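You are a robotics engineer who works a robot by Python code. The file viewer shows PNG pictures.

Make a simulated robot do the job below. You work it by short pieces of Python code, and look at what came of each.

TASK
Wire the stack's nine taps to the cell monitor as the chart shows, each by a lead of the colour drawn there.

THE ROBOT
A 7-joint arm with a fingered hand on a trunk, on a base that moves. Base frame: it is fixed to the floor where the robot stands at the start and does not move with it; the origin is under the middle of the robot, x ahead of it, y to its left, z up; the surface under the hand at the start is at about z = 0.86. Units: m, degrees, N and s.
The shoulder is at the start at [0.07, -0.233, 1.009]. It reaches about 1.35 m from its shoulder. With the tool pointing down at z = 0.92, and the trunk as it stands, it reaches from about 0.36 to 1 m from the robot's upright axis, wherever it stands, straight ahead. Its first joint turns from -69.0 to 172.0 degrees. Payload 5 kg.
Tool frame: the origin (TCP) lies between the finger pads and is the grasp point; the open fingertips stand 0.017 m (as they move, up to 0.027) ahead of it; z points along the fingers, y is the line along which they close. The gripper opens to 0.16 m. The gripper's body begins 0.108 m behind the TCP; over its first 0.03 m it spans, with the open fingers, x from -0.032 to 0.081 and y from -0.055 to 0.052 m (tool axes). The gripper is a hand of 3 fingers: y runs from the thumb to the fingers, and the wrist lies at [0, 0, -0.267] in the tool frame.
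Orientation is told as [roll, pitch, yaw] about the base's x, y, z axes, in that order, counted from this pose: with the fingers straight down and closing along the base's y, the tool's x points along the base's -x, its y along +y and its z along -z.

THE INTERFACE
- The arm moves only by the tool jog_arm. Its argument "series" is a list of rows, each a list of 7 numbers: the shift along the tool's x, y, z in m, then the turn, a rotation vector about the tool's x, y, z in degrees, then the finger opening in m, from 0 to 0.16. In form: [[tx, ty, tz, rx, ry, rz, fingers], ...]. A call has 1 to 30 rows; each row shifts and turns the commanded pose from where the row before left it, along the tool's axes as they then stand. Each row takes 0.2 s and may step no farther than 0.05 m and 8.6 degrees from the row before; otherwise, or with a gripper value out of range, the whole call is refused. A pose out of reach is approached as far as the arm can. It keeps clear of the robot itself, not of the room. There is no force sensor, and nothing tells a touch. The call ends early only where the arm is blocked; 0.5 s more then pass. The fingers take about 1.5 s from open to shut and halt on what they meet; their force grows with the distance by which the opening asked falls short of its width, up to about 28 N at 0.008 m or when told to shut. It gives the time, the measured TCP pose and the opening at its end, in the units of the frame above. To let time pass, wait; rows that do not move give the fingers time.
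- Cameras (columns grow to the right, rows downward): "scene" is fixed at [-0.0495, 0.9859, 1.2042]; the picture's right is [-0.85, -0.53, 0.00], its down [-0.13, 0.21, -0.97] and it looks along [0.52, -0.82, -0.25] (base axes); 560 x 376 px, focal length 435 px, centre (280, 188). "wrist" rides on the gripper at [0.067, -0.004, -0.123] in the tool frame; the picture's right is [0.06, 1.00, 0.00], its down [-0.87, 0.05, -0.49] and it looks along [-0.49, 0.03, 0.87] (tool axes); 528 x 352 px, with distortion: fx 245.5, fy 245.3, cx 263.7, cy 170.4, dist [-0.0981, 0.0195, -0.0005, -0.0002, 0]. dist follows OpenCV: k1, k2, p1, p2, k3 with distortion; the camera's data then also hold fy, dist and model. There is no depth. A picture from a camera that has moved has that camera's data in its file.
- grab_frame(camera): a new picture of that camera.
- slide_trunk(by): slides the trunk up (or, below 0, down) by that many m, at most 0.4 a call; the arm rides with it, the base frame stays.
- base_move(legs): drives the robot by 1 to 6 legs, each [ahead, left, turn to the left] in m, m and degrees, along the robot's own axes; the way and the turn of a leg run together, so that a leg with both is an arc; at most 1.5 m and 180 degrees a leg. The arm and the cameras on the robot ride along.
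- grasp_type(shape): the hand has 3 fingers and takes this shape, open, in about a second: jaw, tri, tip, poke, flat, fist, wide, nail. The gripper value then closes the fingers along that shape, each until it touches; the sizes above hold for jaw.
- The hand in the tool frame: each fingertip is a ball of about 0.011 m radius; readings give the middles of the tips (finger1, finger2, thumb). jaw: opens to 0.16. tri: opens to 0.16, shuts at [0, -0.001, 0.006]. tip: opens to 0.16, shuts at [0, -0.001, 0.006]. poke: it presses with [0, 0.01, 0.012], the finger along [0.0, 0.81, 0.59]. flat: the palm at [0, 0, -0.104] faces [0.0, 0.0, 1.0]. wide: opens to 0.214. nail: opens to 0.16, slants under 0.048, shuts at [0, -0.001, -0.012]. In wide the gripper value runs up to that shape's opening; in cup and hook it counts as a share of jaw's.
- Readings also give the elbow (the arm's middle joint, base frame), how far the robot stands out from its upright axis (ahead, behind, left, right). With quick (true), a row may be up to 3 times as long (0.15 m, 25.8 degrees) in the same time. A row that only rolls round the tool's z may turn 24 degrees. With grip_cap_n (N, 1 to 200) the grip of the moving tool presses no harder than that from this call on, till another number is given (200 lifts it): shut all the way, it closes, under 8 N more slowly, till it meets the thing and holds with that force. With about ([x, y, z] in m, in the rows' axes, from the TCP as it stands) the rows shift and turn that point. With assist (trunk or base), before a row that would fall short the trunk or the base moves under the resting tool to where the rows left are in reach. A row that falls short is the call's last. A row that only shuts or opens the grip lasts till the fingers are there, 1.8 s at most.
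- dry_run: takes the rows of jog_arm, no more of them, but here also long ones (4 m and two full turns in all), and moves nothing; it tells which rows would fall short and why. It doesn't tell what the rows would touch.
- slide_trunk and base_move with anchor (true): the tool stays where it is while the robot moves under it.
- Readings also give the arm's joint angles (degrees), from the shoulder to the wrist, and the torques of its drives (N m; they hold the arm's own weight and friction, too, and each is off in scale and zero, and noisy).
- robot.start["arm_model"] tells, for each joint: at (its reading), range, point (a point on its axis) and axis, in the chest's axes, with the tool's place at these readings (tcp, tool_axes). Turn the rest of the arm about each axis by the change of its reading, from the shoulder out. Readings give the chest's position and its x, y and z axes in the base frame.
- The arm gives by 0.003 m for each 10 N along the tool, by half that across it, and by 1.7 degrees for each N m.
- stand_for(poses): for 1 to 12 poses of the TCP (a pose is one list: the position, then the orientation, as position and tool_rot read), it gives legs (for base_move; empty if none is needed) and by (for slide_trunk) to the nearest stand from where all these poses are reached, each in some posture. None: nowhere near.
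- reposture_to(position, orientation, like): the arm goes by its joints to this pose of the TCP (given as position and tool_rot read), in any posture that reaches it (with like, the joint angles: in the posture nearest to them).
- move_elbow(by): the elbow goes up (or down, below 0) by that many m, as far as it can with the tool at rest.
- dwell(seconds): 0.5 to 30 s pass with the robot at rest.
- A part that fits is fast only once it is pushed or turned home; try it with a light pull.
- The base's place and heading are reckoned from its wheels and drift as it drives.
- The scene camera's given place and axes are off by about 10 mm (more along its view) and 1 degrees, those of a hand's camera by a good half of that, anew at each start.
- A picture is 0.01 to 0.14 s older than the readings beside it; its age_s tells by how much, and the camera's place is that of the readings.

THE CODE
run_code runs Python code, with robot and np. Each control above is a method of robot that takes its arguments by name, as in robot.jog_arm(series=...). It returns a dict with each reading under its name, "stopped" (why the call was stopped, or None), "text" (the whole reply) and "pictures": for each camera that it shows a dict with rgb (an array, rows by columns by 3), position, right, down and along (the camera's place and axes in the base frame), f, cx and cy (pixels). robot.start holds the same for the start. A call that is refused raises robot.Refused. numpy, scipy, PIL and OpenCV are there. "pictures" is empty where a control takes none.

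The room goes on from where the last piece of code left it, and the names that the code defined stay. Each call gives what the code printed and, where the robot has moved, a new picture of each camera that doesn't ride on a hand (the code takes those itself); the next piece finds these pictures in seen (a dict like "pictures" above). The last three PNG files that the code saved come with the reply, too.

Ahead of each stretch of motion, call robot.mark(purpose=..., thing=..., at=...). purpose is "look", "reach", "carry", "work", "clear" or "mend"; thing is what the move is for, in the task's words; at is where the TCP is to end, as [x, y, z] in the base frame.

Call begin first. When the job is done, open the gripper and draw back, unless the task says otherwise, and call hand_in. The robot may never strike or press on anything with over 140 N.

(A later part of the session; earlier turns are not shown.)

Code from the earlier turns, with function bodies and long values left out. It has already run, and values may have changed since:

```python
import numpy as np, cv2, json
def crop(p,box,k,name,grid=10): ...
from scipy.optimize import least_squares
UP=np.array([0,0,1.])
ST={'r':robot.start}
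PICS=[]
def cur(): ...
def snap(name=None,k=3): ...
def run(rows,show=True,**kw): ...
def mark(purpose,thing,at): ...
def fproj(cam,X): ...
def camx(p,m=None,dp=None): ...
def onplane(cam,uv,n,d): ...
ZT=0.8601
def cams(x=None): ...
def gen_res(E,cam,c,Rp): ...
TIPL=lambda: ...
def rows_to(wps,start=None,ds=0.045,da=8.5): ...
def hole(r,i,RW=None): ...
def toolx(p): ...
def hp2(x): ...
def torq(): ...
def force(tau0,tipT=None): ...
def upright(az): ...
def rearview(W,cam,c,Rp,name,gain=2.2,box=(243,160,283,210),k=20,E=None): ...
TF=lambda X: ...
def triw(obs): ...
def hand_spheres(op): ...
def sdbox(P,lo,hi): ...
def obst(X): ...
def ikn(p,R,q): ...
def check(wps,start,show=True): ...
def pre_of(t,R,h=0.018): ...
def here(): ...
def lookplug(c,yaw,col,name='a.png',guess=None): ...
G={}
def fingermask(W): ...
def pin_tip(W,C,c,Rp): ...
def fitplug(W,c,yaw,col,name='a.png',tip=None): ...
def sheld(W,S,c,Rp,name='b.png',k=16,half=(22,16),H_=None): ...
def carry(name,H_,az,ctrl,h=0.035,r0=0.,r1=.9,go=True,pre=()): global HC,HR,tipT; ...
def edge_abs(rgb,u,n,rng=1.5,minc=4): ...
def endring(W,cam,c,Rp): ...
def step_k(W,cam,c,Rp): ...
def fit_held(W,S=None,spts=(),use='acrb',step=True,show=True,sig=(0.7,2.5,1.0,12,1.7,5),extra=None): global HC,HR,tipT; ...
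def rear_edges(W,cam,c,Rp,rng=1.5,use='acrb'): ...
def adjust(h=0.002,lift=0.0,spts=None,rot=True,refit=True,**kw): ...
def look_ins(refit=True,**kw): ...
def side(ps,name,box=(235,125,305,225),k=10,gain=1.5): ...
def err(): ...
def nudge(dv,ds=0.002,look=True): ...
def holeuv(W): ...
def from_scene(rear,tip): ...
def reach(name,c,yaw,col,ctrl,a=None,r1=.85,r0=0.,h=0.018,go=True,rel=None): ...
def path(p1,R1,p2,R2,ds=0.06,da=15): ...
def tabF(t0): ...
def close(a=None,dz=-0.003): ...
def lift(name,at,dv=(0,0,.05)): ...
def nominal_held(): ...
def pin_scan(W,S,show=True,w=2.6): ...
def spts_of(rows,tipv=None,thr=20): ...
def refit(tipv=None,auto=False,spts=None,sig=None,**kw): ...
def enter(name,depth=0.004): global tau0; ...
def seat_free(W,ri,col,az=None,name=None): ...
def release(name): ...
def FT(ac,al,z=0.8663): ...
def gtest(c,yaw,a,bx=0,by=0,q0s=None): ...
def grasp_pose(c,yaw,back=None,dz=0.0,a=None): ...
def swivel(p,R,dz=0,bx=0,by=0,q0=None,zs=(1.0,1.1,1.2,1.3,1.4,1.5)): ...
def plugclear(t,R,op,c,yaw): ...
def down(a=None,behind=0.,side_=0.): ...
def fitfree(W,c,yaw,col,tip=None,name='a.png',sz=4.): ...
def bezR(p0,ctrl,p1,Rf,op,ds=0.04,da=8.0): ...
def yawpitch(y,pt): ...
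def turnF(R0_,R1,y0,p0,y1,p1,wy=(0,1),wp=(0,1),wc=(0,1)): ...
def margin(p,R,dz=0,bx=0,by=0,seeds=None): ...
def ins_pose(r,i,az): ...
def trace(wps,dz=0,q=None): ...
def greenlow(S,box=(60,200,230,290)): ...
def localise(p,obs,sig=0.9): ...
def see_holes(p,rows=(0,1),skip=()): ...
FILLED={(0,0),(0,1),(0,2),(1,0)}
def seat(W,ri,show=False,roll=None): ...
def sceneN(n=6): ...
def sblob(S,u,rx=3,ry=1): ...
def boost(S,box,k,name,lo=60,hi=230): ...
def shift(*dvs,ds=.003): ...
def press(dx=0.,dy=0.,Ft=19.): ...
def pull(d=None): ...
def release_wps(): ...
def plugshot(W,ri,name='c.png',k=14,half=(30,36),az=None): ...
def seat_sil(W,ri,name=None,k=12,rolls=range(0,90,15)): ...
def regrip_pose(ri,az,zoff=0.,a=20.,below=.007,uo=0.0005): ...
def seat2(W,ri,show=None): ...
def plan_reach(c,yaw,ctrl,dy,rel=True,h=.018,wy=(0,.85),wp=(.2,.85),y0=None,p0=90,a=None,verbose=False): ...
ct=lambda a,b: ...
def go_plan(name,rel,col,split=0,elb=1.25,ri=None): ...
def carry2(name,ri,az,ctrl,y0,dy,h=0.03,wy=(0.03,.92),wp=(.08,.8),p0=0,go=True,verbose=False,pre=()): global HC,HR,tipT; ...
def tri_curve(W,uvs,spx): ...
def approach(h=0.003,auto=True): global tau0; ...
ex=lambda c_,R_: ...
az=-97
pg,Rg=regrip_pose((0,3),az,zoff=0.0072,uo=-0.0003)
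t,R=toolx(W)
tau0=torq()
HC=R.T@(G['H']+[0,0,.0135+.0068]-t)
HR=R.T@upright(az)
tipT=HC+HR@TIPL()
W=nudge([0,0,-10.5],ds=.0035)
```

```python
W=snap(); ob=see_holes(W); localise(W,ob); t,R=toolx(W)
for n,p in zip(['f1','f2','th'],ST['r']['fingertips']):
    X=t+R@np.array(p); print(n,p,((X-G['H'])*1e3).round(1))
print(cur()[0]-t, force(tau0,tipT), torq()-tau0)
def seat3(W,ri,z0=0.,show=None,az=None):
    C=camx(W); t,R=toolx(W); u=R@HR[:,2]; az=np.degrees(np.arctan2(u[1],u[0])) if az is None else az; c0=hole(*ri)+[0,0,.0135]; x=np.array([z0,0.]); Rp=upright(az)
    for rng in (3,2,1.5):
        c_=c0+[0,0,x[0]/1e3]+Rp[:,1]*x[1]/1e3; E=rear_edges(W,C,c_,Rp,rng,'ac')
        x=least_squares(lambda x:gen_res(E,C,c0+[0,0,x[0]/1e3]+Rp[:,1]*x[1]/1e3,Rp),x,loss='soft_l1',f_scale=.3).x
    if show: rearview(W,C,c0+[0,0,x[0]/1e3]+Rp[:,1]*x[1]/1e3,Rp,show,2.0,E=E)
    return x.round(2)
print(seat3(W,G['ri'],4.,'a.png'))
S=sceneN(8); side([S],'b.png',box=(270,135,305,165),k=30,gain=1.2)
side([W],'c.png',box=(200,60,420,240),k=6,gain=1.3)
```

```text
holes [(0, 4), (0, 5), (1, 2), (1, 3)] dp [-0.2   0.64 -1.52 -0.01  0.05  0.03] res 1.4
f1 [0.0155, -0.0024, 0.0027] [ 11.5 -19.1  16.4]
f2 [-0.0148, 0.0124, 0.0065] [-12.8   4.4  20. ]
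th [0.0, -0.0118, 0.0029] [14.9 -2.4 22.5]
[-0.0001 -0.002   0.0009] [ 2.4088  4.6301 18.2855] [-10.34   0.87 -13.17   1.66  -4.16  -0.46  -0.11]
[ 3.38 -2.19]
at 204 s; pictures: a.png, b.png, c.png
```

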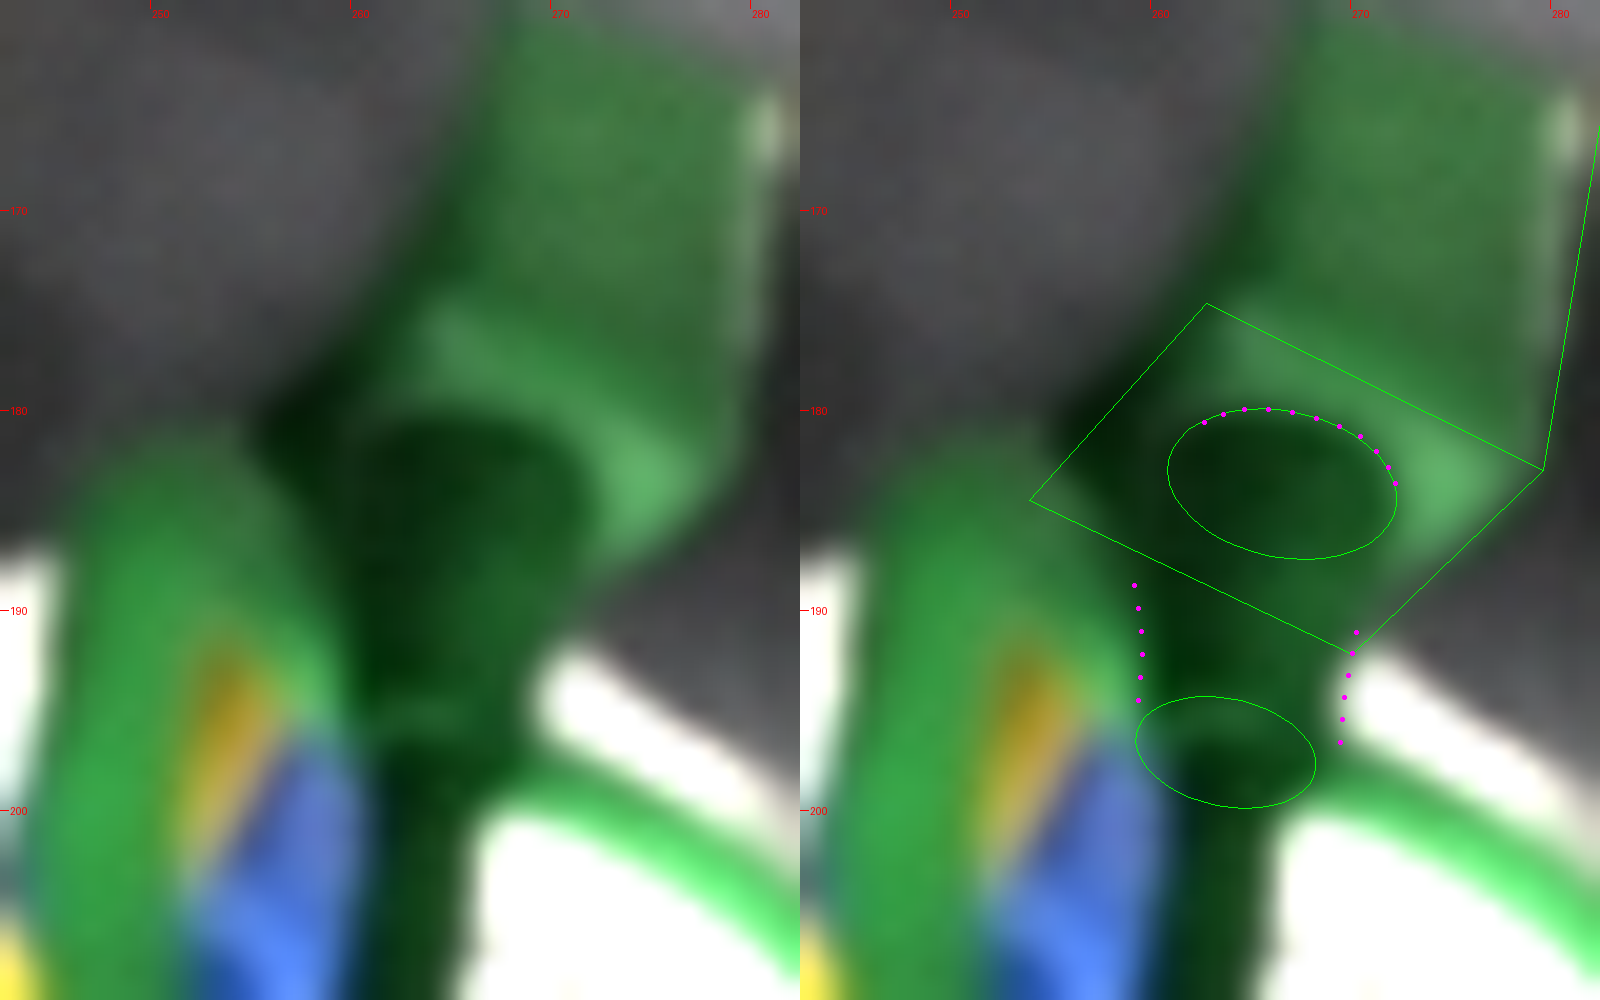

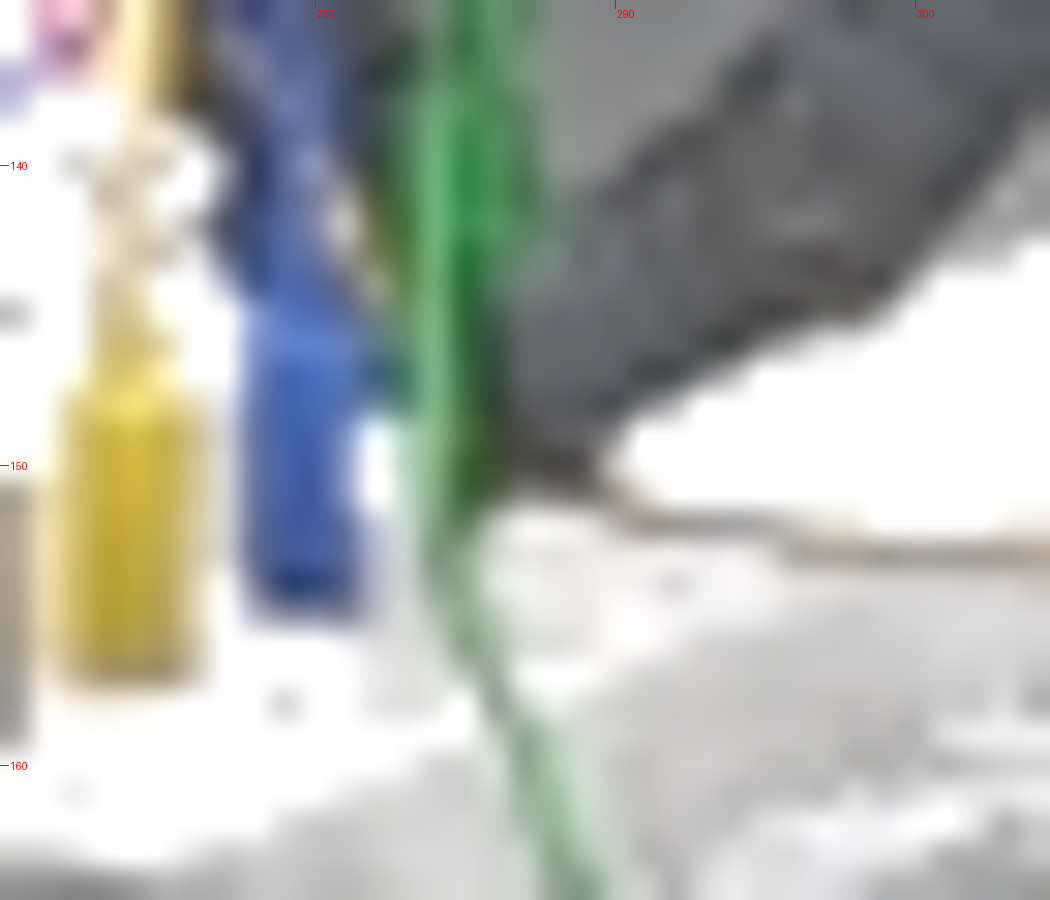

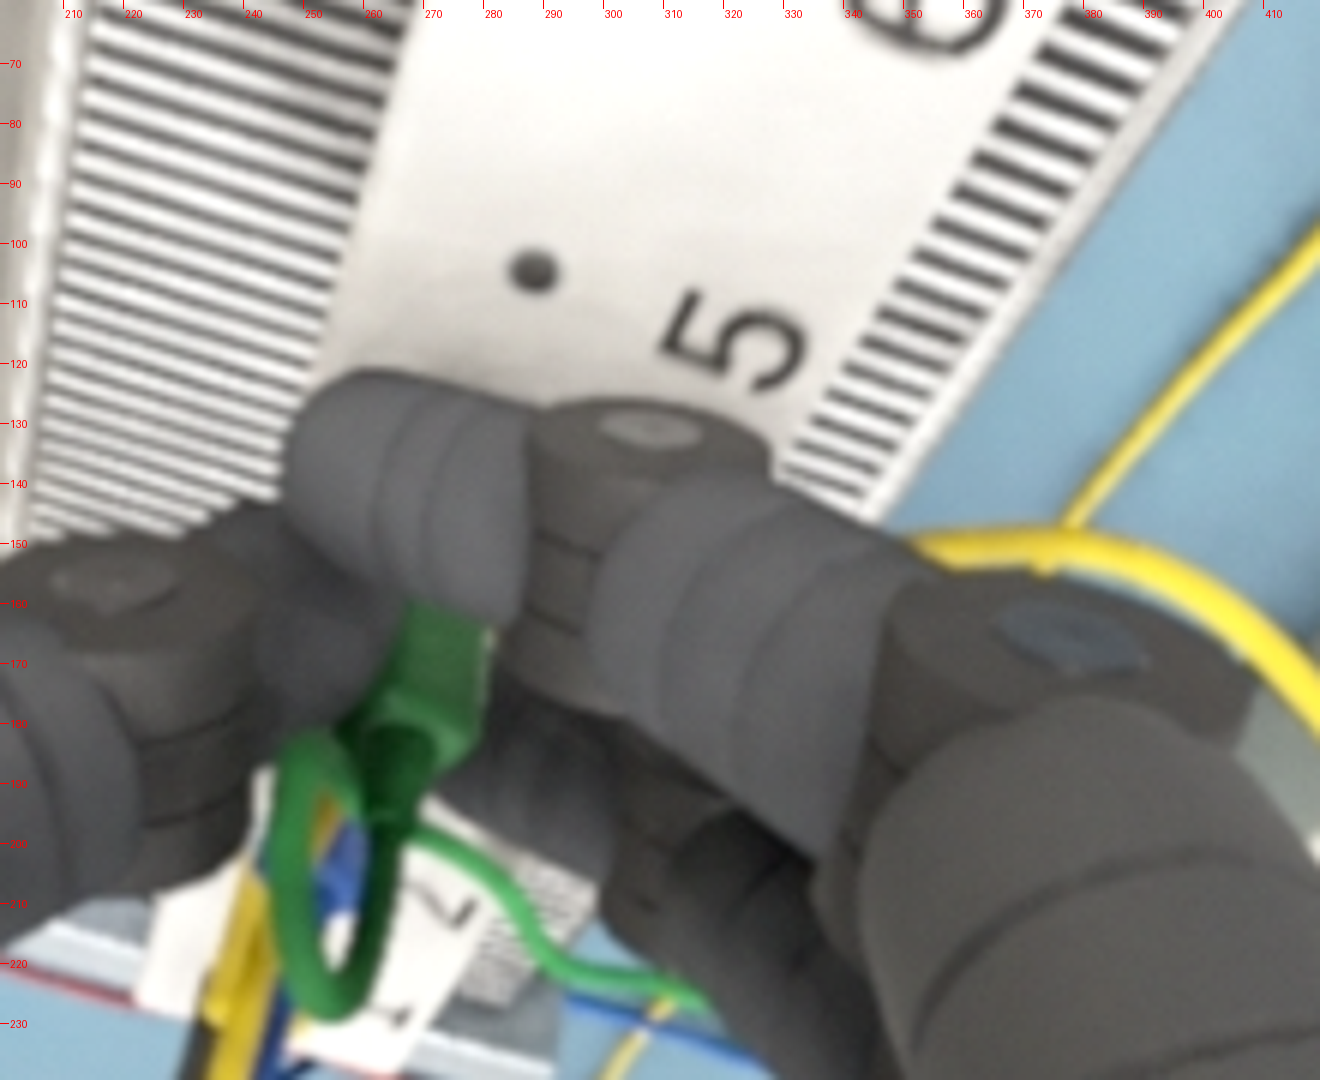

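```python
def camloc(W,ri):
    r_,i=ri; uv=holeuv(dict(W)); C=camx(W)
    if len(uv):
        ob=[(r_,i+j+1,u) for j,u in enumerate(uv)]
        def f(d):
            C=camx(W,None,d); return np.r_[np.ravel([(fproj(C,hole(rr,k))[0]-u)/.1 for rr,k,u in ob]),(d-G['dp0'])/np.array([.8,.8,.8,.07,.07,.07])]
        o=least_squares(f,G['dp0'].copy()); C=camx(W,None,o.x); print('dp',o.x.round(2),len(uv))
    return C
def seat4(W,ri,z0=0.,show=None,az=None,use='ac'):
    C=camloc(W,ri); t,R=toolx(W); u=R@HR[:,2]; az=np.degrees(np.arctan2(u[1],u[0])) if az is None else az; c0=hole(*ri)+[0,0,.0135]; x=np.array([z0,0.]); Rp=upright(az)
    for rng in (3,2,1.5):
        c_=c0+[0,0,x[0]/1e3]+Rp[:,1]*x[1]/1e3; E=rear_edges(W,C,c_,Rp,rng,use)
        x=least_squares(lambda x:gen_res(E,C,c0+[0,0,x[0]/1e3]+Rp[:,1]*x[1]/1e3,Rp),x,loss='soft_l1',f_scale=.3).x
    if show: rearview(W,C,c0+[0,0,x[0]/1e3]+Rp[:,1]*x[1]/1e3,Rp,show,2.0,E=E)
    return x.round(2)
for k in (-4,-3,-2,-1):
    print(k,PICS[k]['op'],seat4(PICS[k],(0,3),6. if k<-2 else 4.,use='a'))
print(upright(-97)[:,1])
```

```text
dp [-0.18  0.32  0.16  0.    0.    0.03] 2
-4 0.0182 [6.56 0.28]
dp [ 0.23  0.24 -1.17 -0.   -0.   -0.01] 2
-3 0.0001 [ 5.11 -2.63]
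dp [-0.25  0.82 -1.93 -0.   -0.    0.  ] 2
-2 0.0008 [ 3.11 -2.28]
dp [-0.24  0.81 -1.91 -0.   -0.   -0.  ] 2
-1 0.0008 [ 3.13 -2.25]
[ 0.9925 -0.1219  0.    ]
at 204 s; pictures: none, as the robot has not moved
```

```python
W=nudge([2.3,1.3,-2.0],ds=.0035); print(seat4(W,G['ri'],1.5,'a.png',use='a'), ST['r']['fingertips'])
```

```text
holes [(0, 4), (0, 5), (1, 2)] dp [ 0.04 -1.1  -1.27  0.01  0.11 -0.01] res 1.7
tip-hole [  0.83   0.62 -16.62] F [ 0.4  5.2 13.8] tips y [-0.0024  0.0124 -0.0118]
scene tip [284.51 158.72] root [284.59 153.11]
scene hole [284.94 152.89]
dp [-0.04 -0.91 -1.71 -0.   -0.   -0.02] 2
[-0.83 -1.93] [[0.0155, -0.0024, 0.0027], [-0.0148, 0.0124, 0.0065], [0.0, -0.0118, 0.0029]]
at 205 s; pictures: scene, b.png, c.png, a.png
```

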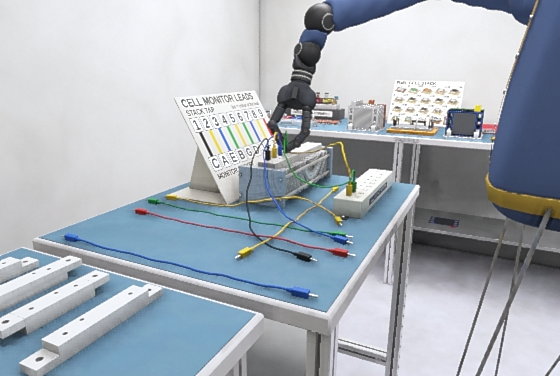

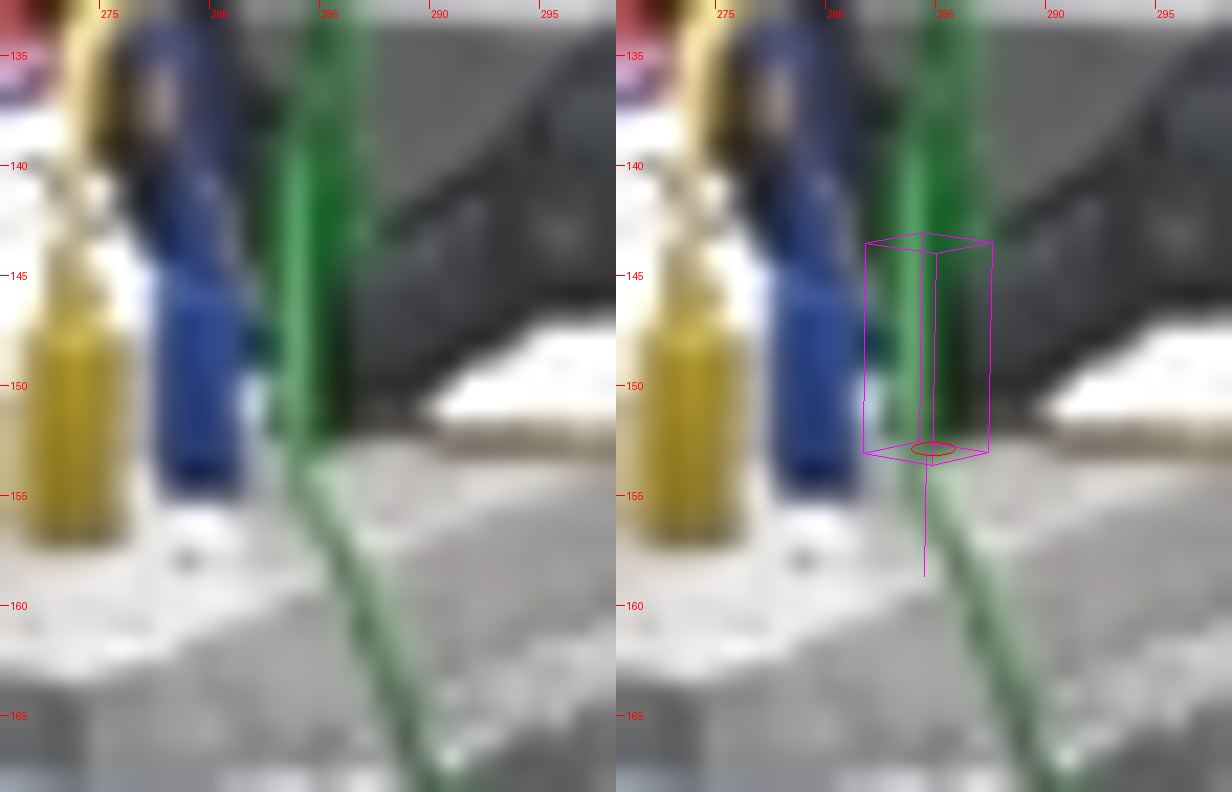

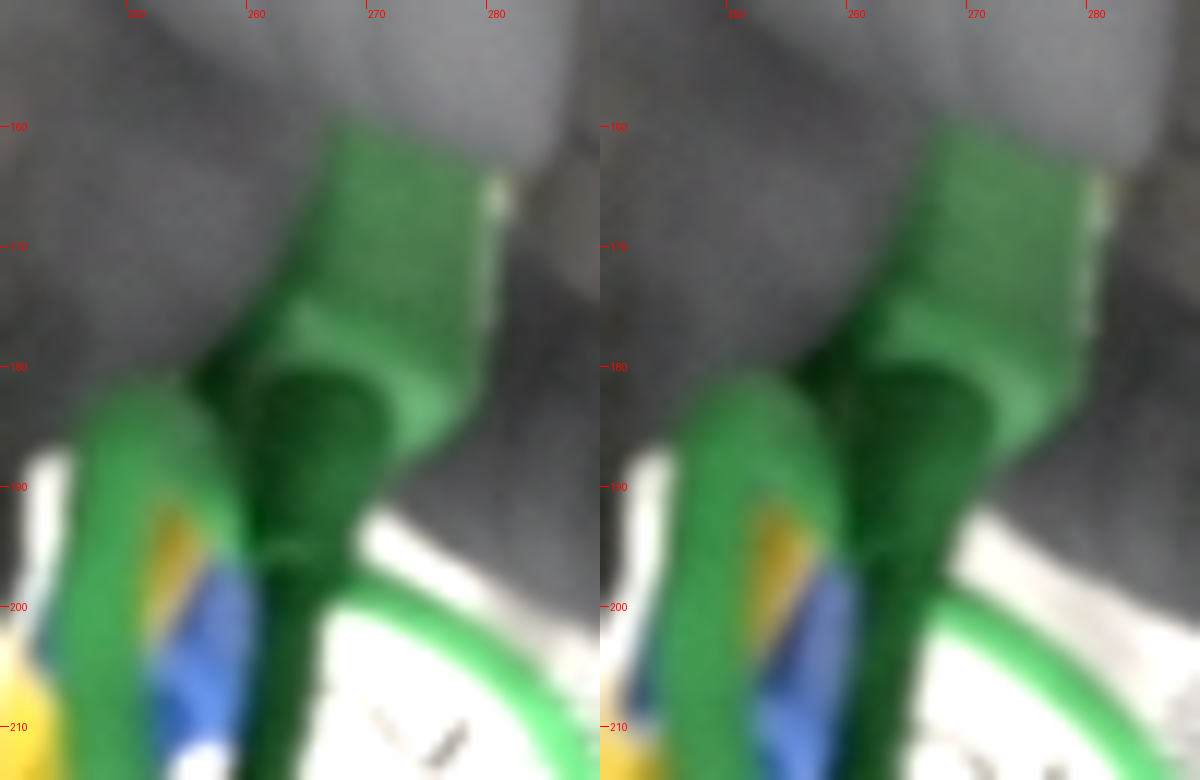

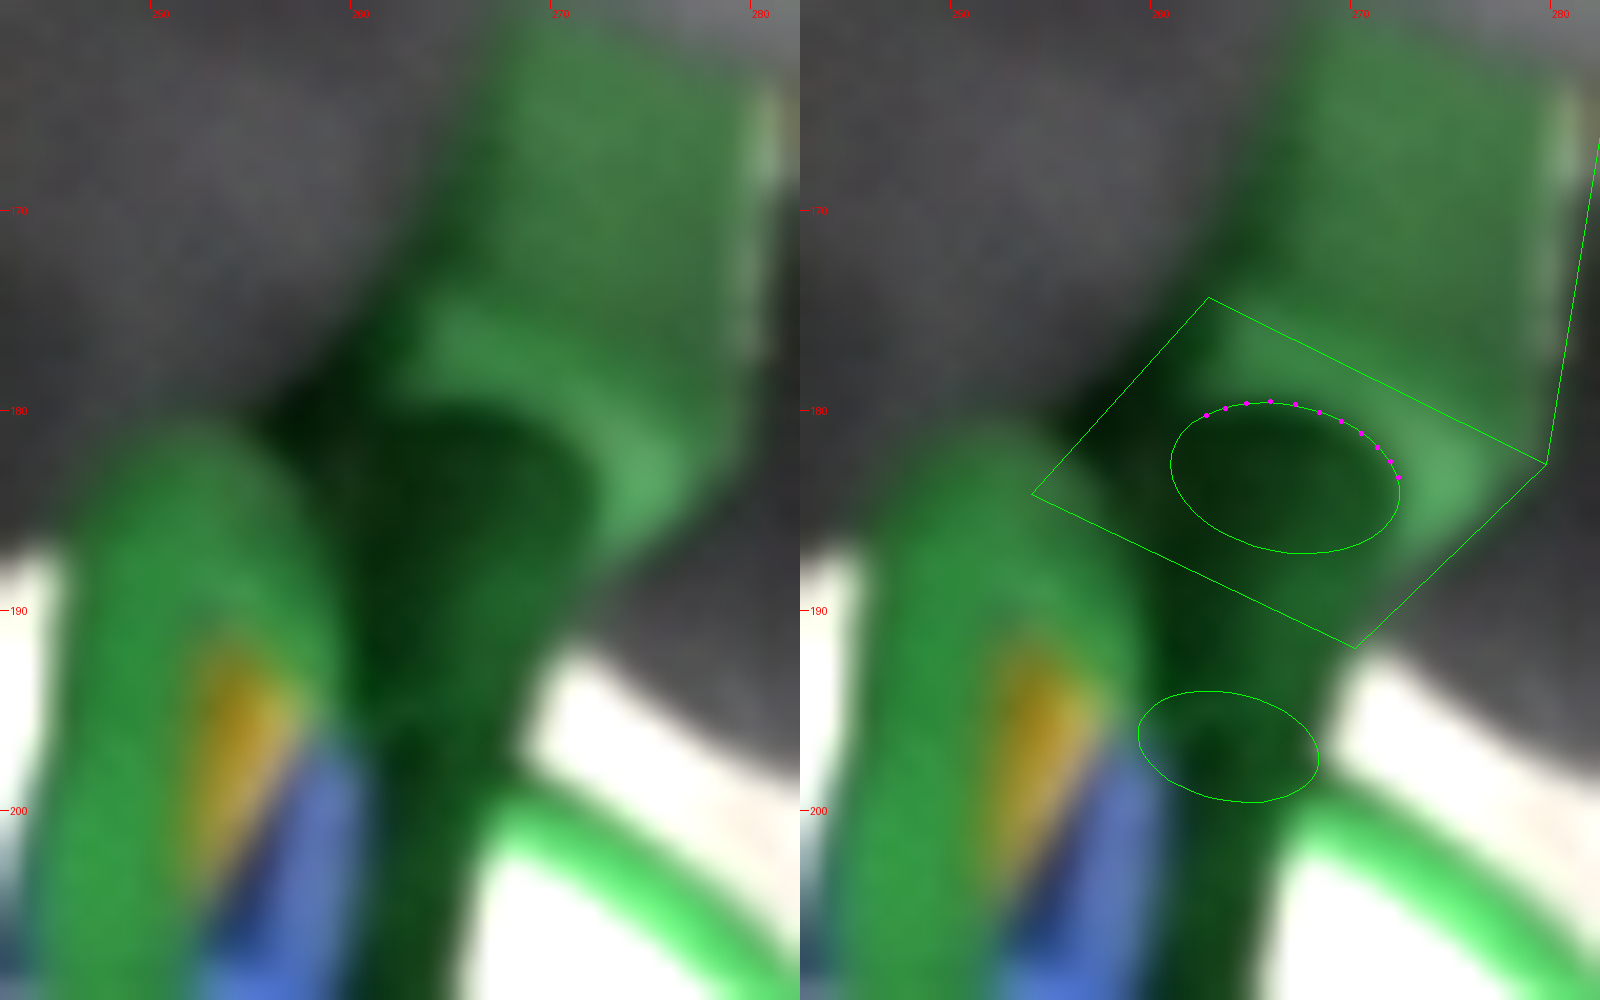

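```python
W=nudge([1.3,0.8,-2.5],ds=.0035); print(seat4(W,G['ri'],0,'a.png',use='a'), ST['r']['fingertips'])
```

```text
holes [(0, 4), (0, 5), (1, 2)] dp [ 0.48  0.53 -0.18 -0.01  0.08  0.05] res 1.2
tip-hole [  1.52   1.06 -17.15] F [-3.3  2.7 20.9] tips y [-0.0024  0.0124 -0.0118]
scene tip [284.21 158.9 ] root [284.28 153.3 ]
scene hole [284.94 152.89]
dp [ 0.43  0.71 -0.59 -0.   -0.   -0.  ] 2
[-0.36 -0.81] [[0.0155, -0.0024, 0.0027], [-0.0148, 0.0124, 0.0065], [0.0, -0.0118, 0.0029]]
at 205 s; pictures: scene, b.png, c.png, a.png
```

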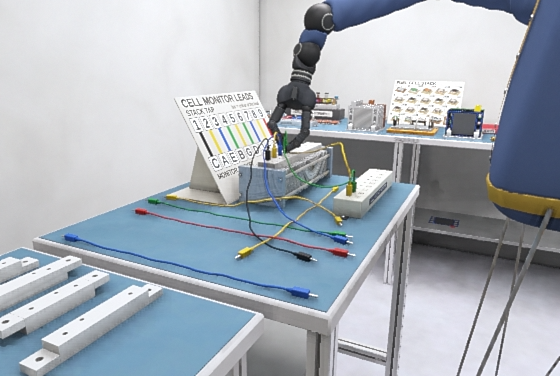

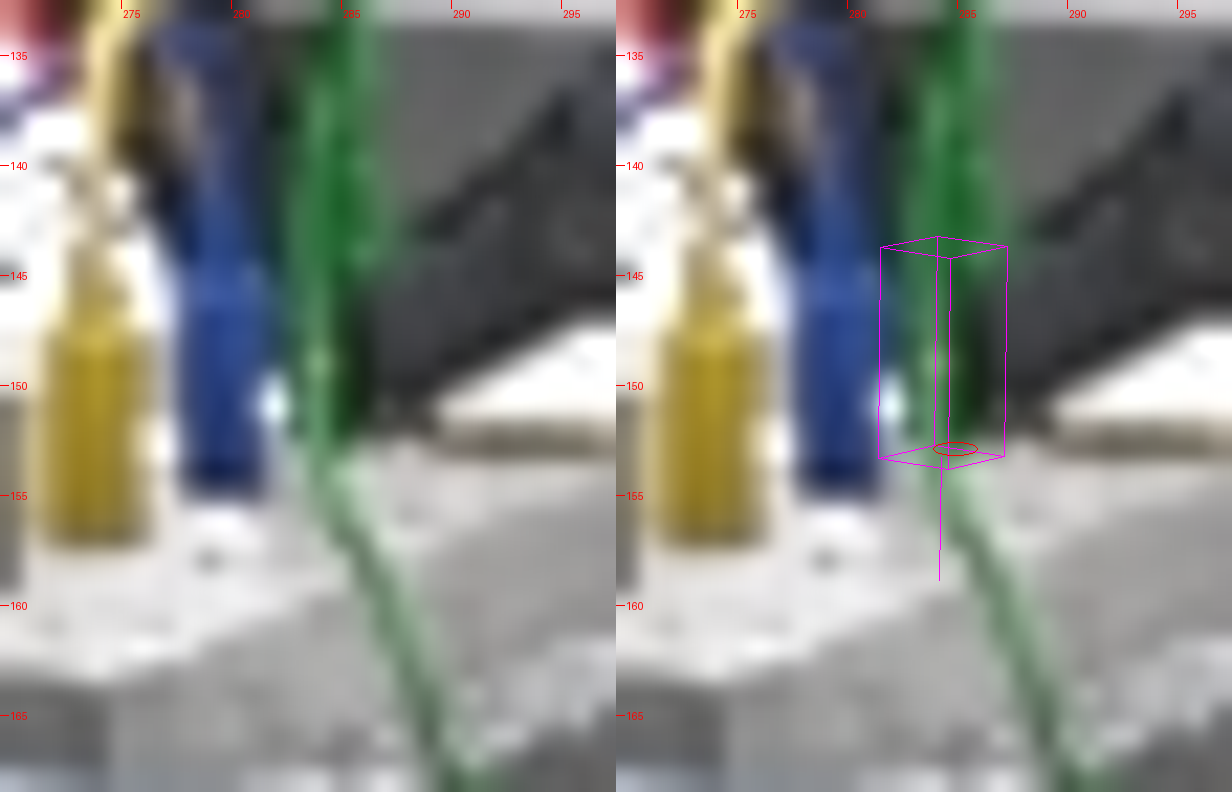

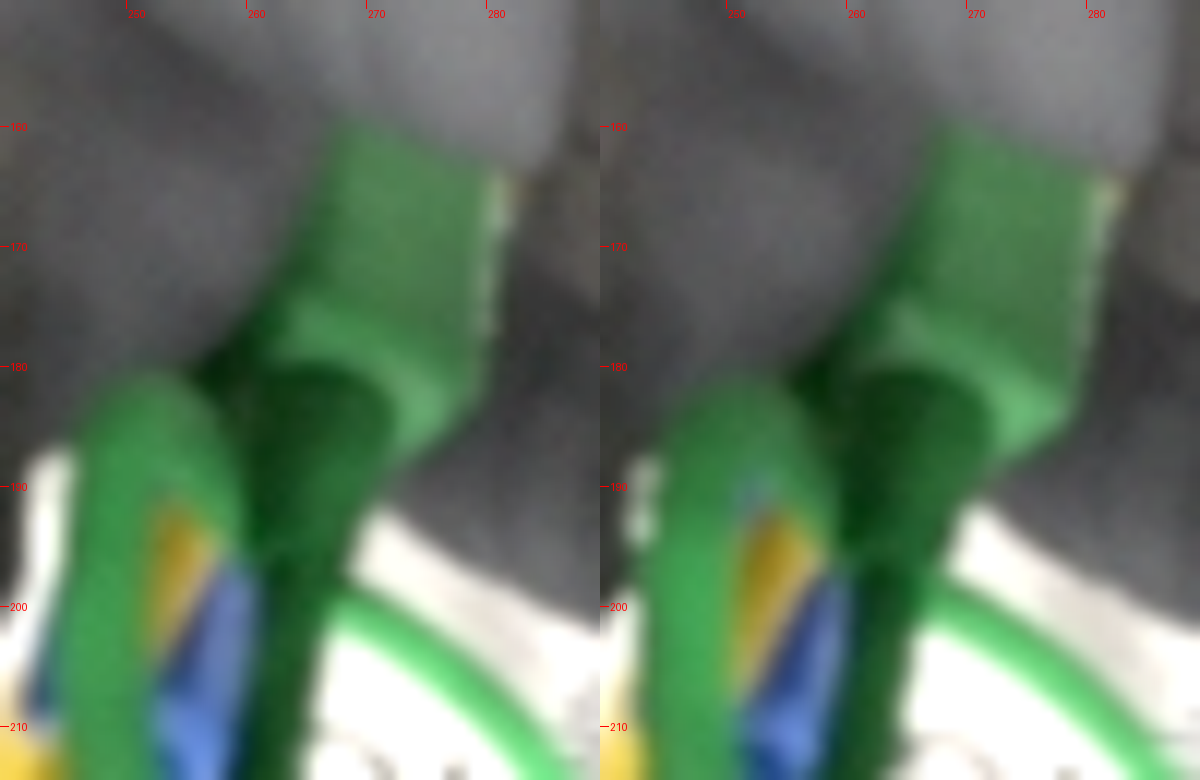

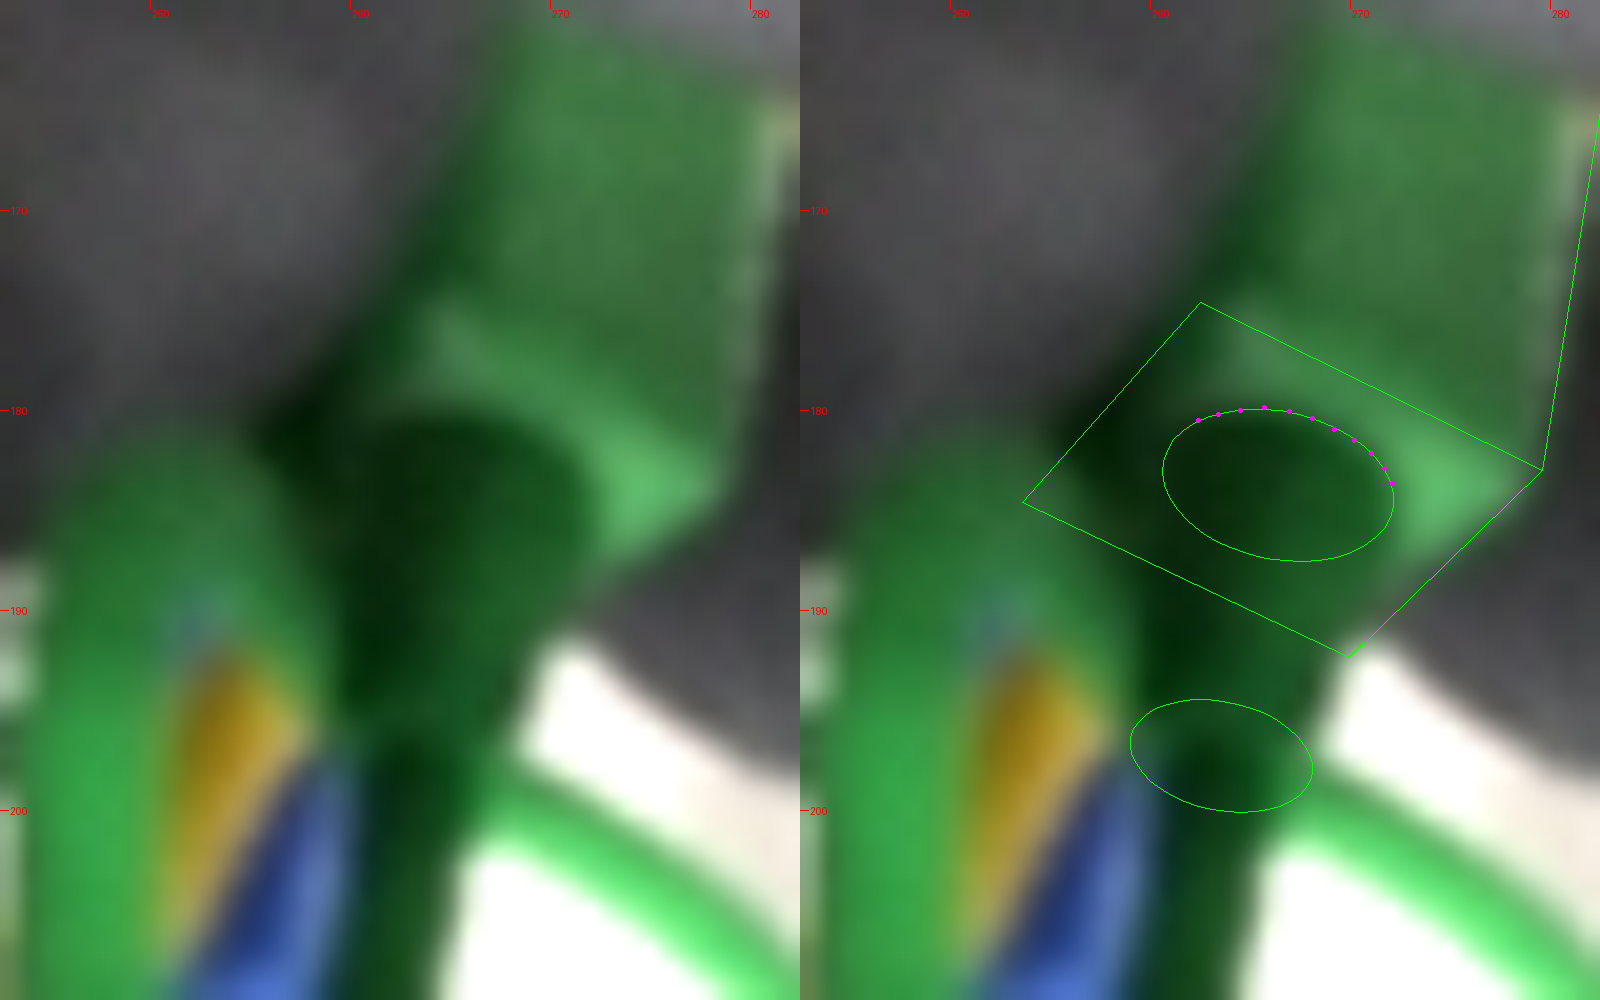

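```python
F=force(tau0,tipT)[2]; W=nudge([-0.3,0,(F+4.5)/2.55],ds=.004); print(seat4(W,G['ri'],0,None,use='a'))
FILLED.add((0,3))
S=sceneN(6); crop(S,(220,190,370,280),9,'a.png',grid=10)
```

```text
holes [(0, 4), (0, 5), (1, 2)] dp [-0.31  1.57 -0.08  0.01  0.12  0.03] res 1.5
tip-hole [  1.28   0.95 -15.45] F [-1.1 -0.6 -7.1] tips y [-0.0024  0.0122 -0.0118]
scene tip [284.31 158.31] root [284.36 152.71]
scene hole [284.94 152.89]
dp [-0.42  1.77 -0.51  0.    0.    0.02] 2
[-0.08 -1.44]
at 207 s; pictures: scene, b.png, c.png, a.png
```

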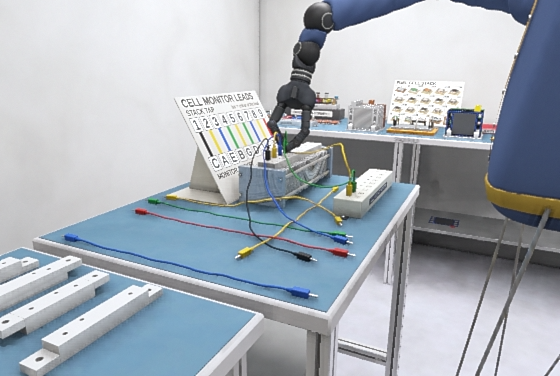

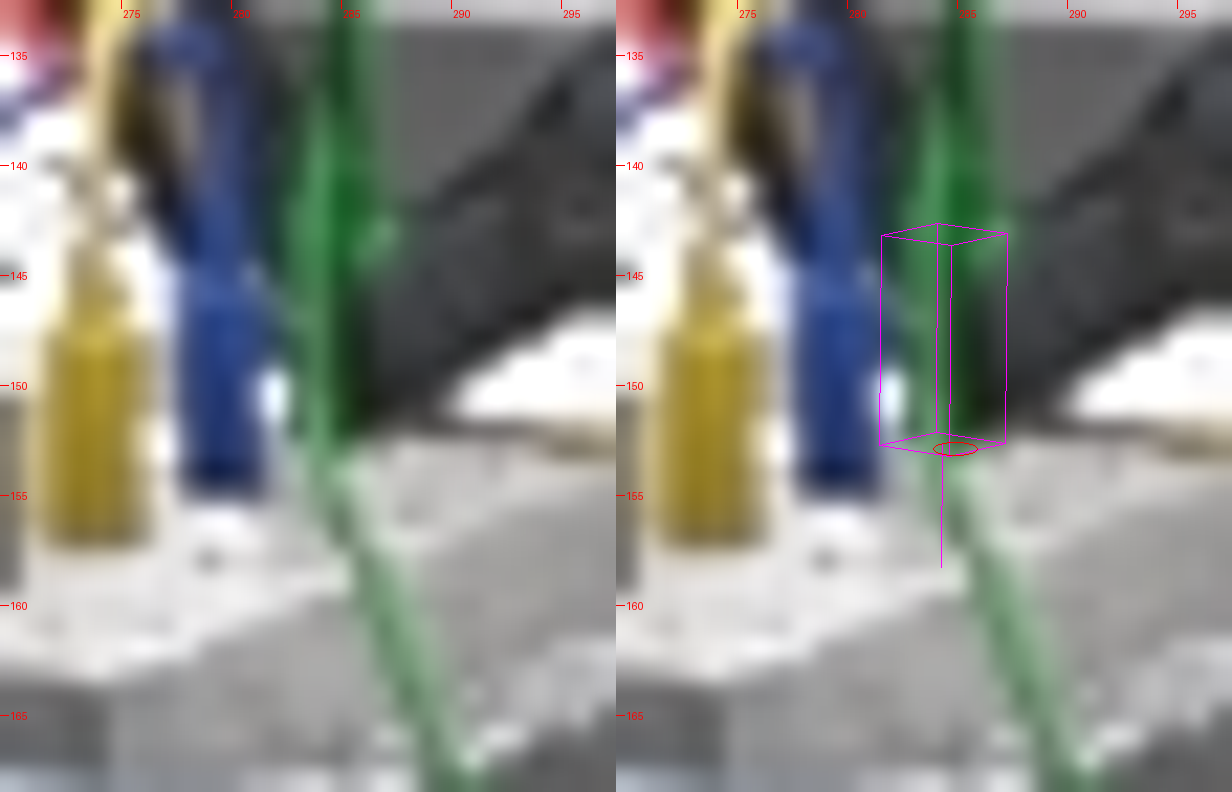

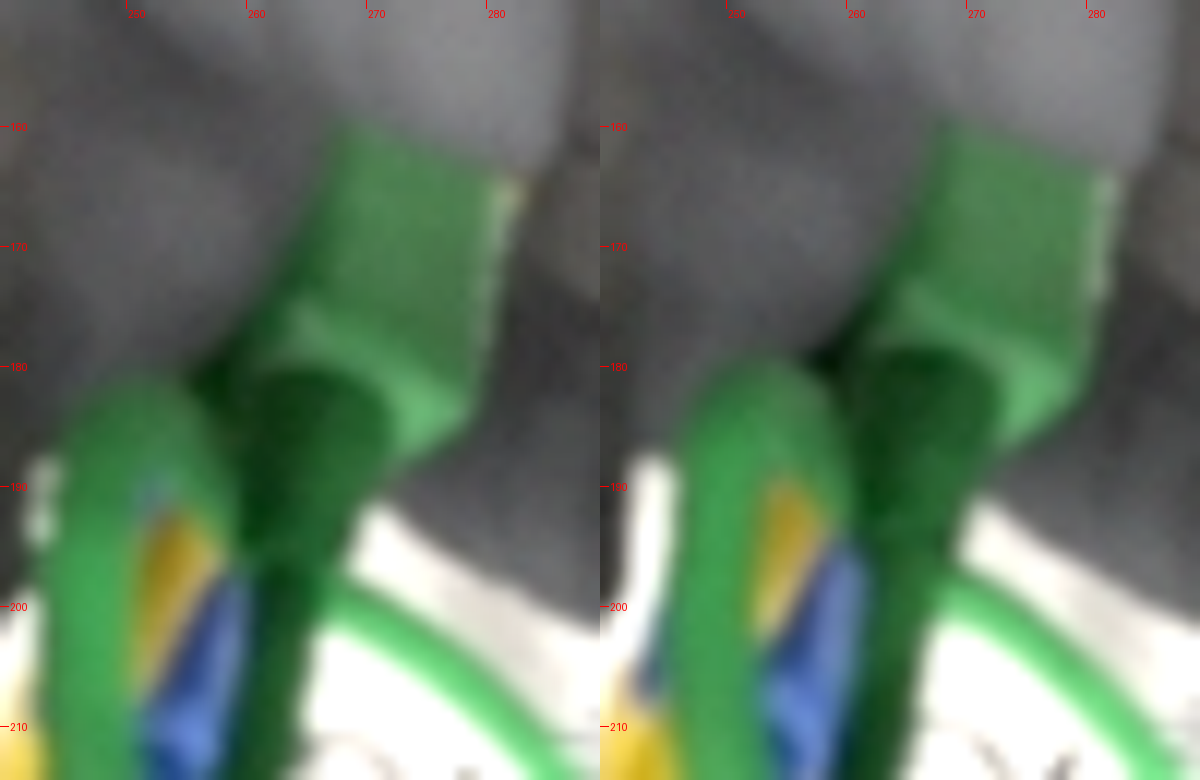

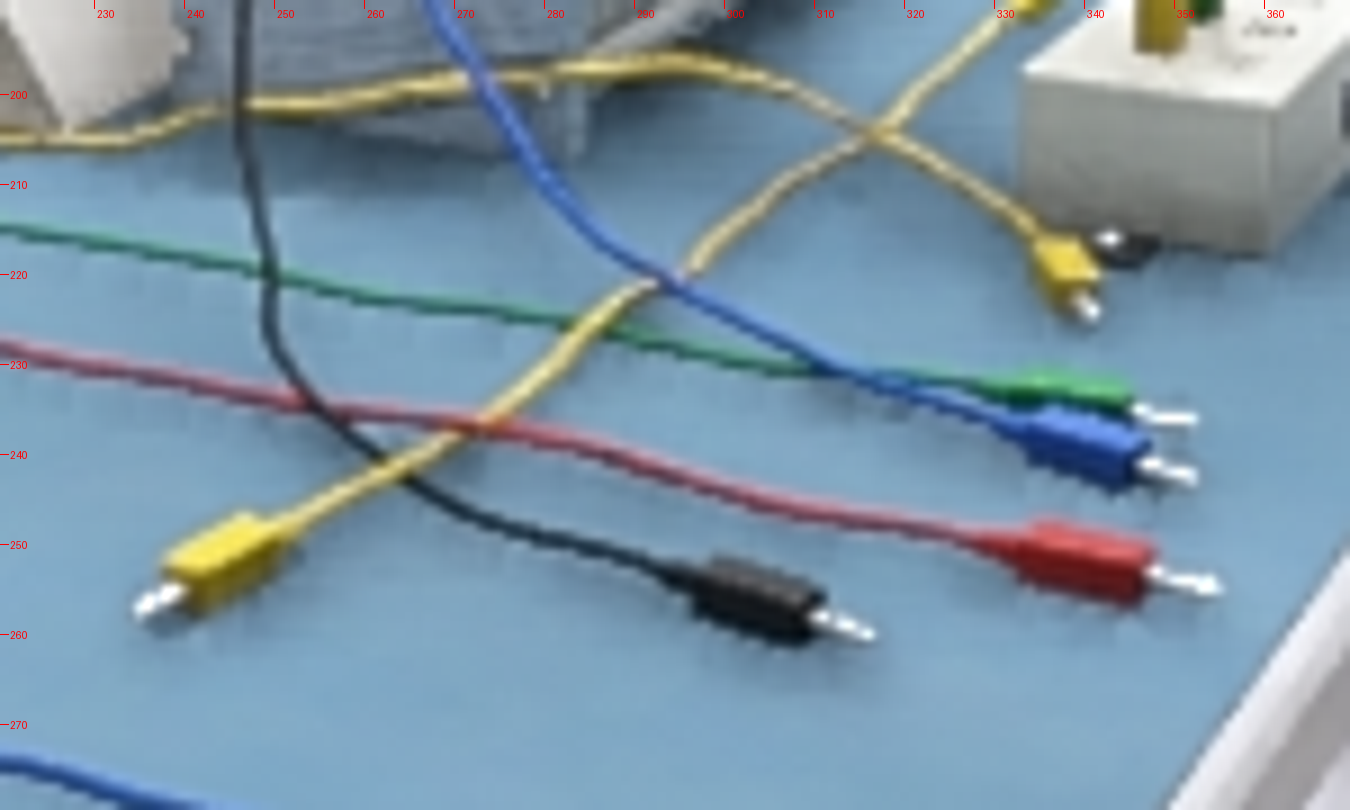

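```python
cY3,yY3=from_scene((249.5,249.3),(234.6,257.6)); print(cY3,yY3)
cK,yK=from_scene((297,254.3),(316.5,260.2)); print(cK,yK)
P=onplane(cams(),[(418,185),(330,316),(33,240),(190,182),(264,242),(293,220.5),(317,204)],UP,ZT); print(np.array(P).round(3)); print(TF(np.array(P)).round(3))
plan_reach(cY3,yY3,lambda a,b:[a+[-.02,.0,.15],b+[0,-.04,.26]],-1,rel=True,wy=(.08,.9),wp=(.15,.9),verbose=True)
```

```text
len 0.0451
[0.4004 0.3905 0.8663] 89.29936468999246
len 0.0424
[0.2997 0.3466 0.8663] 176.34866564641356
[[ 0.267 -0.302  0.861]
 [ 0.173  0.492  0.861]
 [ 0.801  0.569  0.861]
 [ 0.859  0.057  0.861]
 [ 0.405  0.32   0.861]
 [ 0.421  0.178  0.861]
 [ 0.434  0.036  0.861]]
[[-0.333  0.348  0.861]
 [-0.336 -0.452  0.861]
 [ 0.296 -0.457  0.861]
 [ 0.296  0.059  0.861]
 [-0.125 -0.255  0.861]
 [-0.125 -0.112  0.861]
 [-0.129  0.031  0.861]]
{'stack': (0.06, 'j5'), 'mon': (0.071, 'j6'), 'chart': (0.119, 'thP'), 'table': (0.006, 'thP')} ik 0.0 [ 55.  34. -84. 119. -29. -10. 122.]
3 28 every row is in reach
[ 0.57 -0.06  1.06] [ 117.   51. -119.  113.  -57.   20.  -45.] el [ 0.27 -0.49  1.48] 0.0
[ 0.56 -0.04  1.09] [ 118.   51. -115.  115.  -60.   20.  -41.] el [ 0.26 -0.5   1.48] 0.0
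[ 0.55 -0.03  1.1 ] [ 117.   52. -112.  118.  -61.   17.  -30.] el [ 0.26 -0.5   1.48] 0.0
[ 0.54 -0.01  1.11] [ 117.   50. -109.  121.  -63.   14.  -18.] el [ 0.27 -0.49  1.49] 0.0
[0.53 0.01 1.12] [ 118.   46. -108.  122.  -66.   13.   -7.] el [ 0.29 -0.46  1.51] 0.0
[0.52 0.03 1.12] [ 119.   42. -108.  122.  -69.   13.    3.] el [ 0.31 -0.43  1.53] 0.0
[0.51 0.05 1.13] [ 120.   37. -108.  121.  -71.   15.   13.] el [ 0.33 -0.39  1.54] 0.0
[0.51 0.07 1.13] [ 120.   33. -109.  120.  -73.   17.   23.] el [ 0.35 -0.36  1.56] 0.0
[0.5  0.09 1.13] [ 121.   29. -109.  118.  -73.   21.   31.] el [ 0.36 -0.32  1.58] 0.0
[0.49 0.1  1.13] [ 121.   26. -110.  116.  -73.   25.   39.] el [ 0.37 -0.29  1.59] 0.0
[0.48 0.12 1.12] [ 121.   23. -111.  114.  -73.   29.   46.] el [ 0.38 -0.27  1.59] 0.0
[0.47 0.14 1.12] [ 121.   21. -111.  112.  -72.   33.   54.] el [ 0.39 -0.25  1.59] 0.0
[0.47 0.16 1.12] [ 120.   19. -111.  110.  -71.   36.   61.] el [ 0.4  -0.23  1.58] 0.0
[0.46 0.18 1.11] [ 118.   19. -111.  109.  -69.   39.   68.] el [ 0.41 -0.23  1.57] 0.0
[0.45 0.2  1.1 ] [ 116.   19. -110.  108.  -67.   40.   76.] el [ 0.41 -0.23  1.55] 0.0
[0.44 0.22 1.1 ] [ 113.   20. -108.  107.  -65.   41.   84.] el [ 0.42 -0.24  1.52] 0.0
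[0.44 0.23 1.09] [ 110.   21. -106.  108.  -63.   40.   92.] el [ 0.43 -0.25  1.49] 0.0
[0.43 0.25 1.08] [ 106.   23. -103.  108.  -60.   39.  100.] el [ 0.43 -0.27  1.46] 0.0
[0.42 0.27 1.06] [ 102.   25. -101.  110.  -57.   36.  108.] el [ 0.43 -0.29  1.42] 0.0
[0.42 0.28 1.05] [ 97.  27. -98. 111. -53.  32. 115.] el [ 0.43 -0.31  1.38] 0.0
[0.41 0.3  1.04] [ 92.  29. -95. 114. -50.  26. 121.] el [ 0.43 -0.32  1.34] 0.0
[0.41 0.31 1.02] [ 87.  32. -93. 116. -46.  20. 127.] el [ 0.42 -0.34  1.3 ] 0.0
[0.4  0.33 1.01] [ 82.  33. -91. 119. -42.  13. 130.] el [ 0.4  -0.36  1.26] 0.0
[0.4  0.34 0.99] [ 77.  35. -90. 121. -38.   6. 132.] el [ 0.39 -0.37  1.21] 0.0
[0.4  0.35 0.97] [ 71.  36. -89. 123. -33.  -2. 133.] el [ 0.37 -0.38  1.17] 0.0
[0.39 0.36 0.95] [ 65.  37. -88. 124. -28.  -9. 131.] el [ 0.35 -0.39  1.12] 0.0
[0.39 0.37 0.92] [ 61.  35. -88. 122. -26. -10. 127.] el [ 0.34 -0.37  1.1 ] 0.0
[0.39 0.37 0.9 ] [ 59.  35. -88. 121. -26. -10. 125.] el [ 0.33 -0.37  1.08] 0.0
at 207 s; pictures: scene
```

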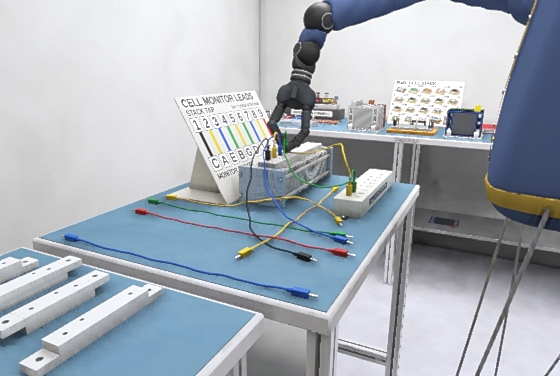

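```python
W=go_plan('loose yellow lead (lies over the black lead)','green lead plug in tap 4','Y',split=3,elb=1.27,ri=(0,3))
```

```text
holes [(0, 4), (0, 5), (1, 3), (1, 4), (1, 5)] dp [-0.02  0.26 -0.54  0.01  0.02 -0.02] res 0.5
(0, 3) z 0.17 roll -14 tilt 0.1 -0.6 bias -0.14 n 33 score 0.25
t 215.2 stop None p [0.4005, 0.3469, 0.9692] rot [36.1, 49.5, -40.5] op 0.0134 q [73.0, 36.4, -91.5, 123.1, -30.7, -1.8, 133.1]
elbow [0.3673, -0.3755, 1.1906]
t 216.4 stop None p [0.4003, 0.3465, 0.9692] rot [36.2, 49.5, -40.4] op 0.0134 q [83.5, 35.1, -105.1, 123.4, -19.8, -0.8, 136.0]
elbow [0.3925, -0.3696, 1.263]
t 217.4 stop None p [0.3944, 0.3719, 0.8989] rot [40.6, 51.8, -43.2] op 0.0134 q [74.1, 33.5, -107.1, 121.1, -11.3, -8.6, 129.5]
elbow [0.3864, -0.3545, 1.1865]
plug [0.4009 0.3914 0.8663] 88.2 50 rms 0.27 tip None
at 217 s; pictures: scene, c.png, a.png, b.png
```

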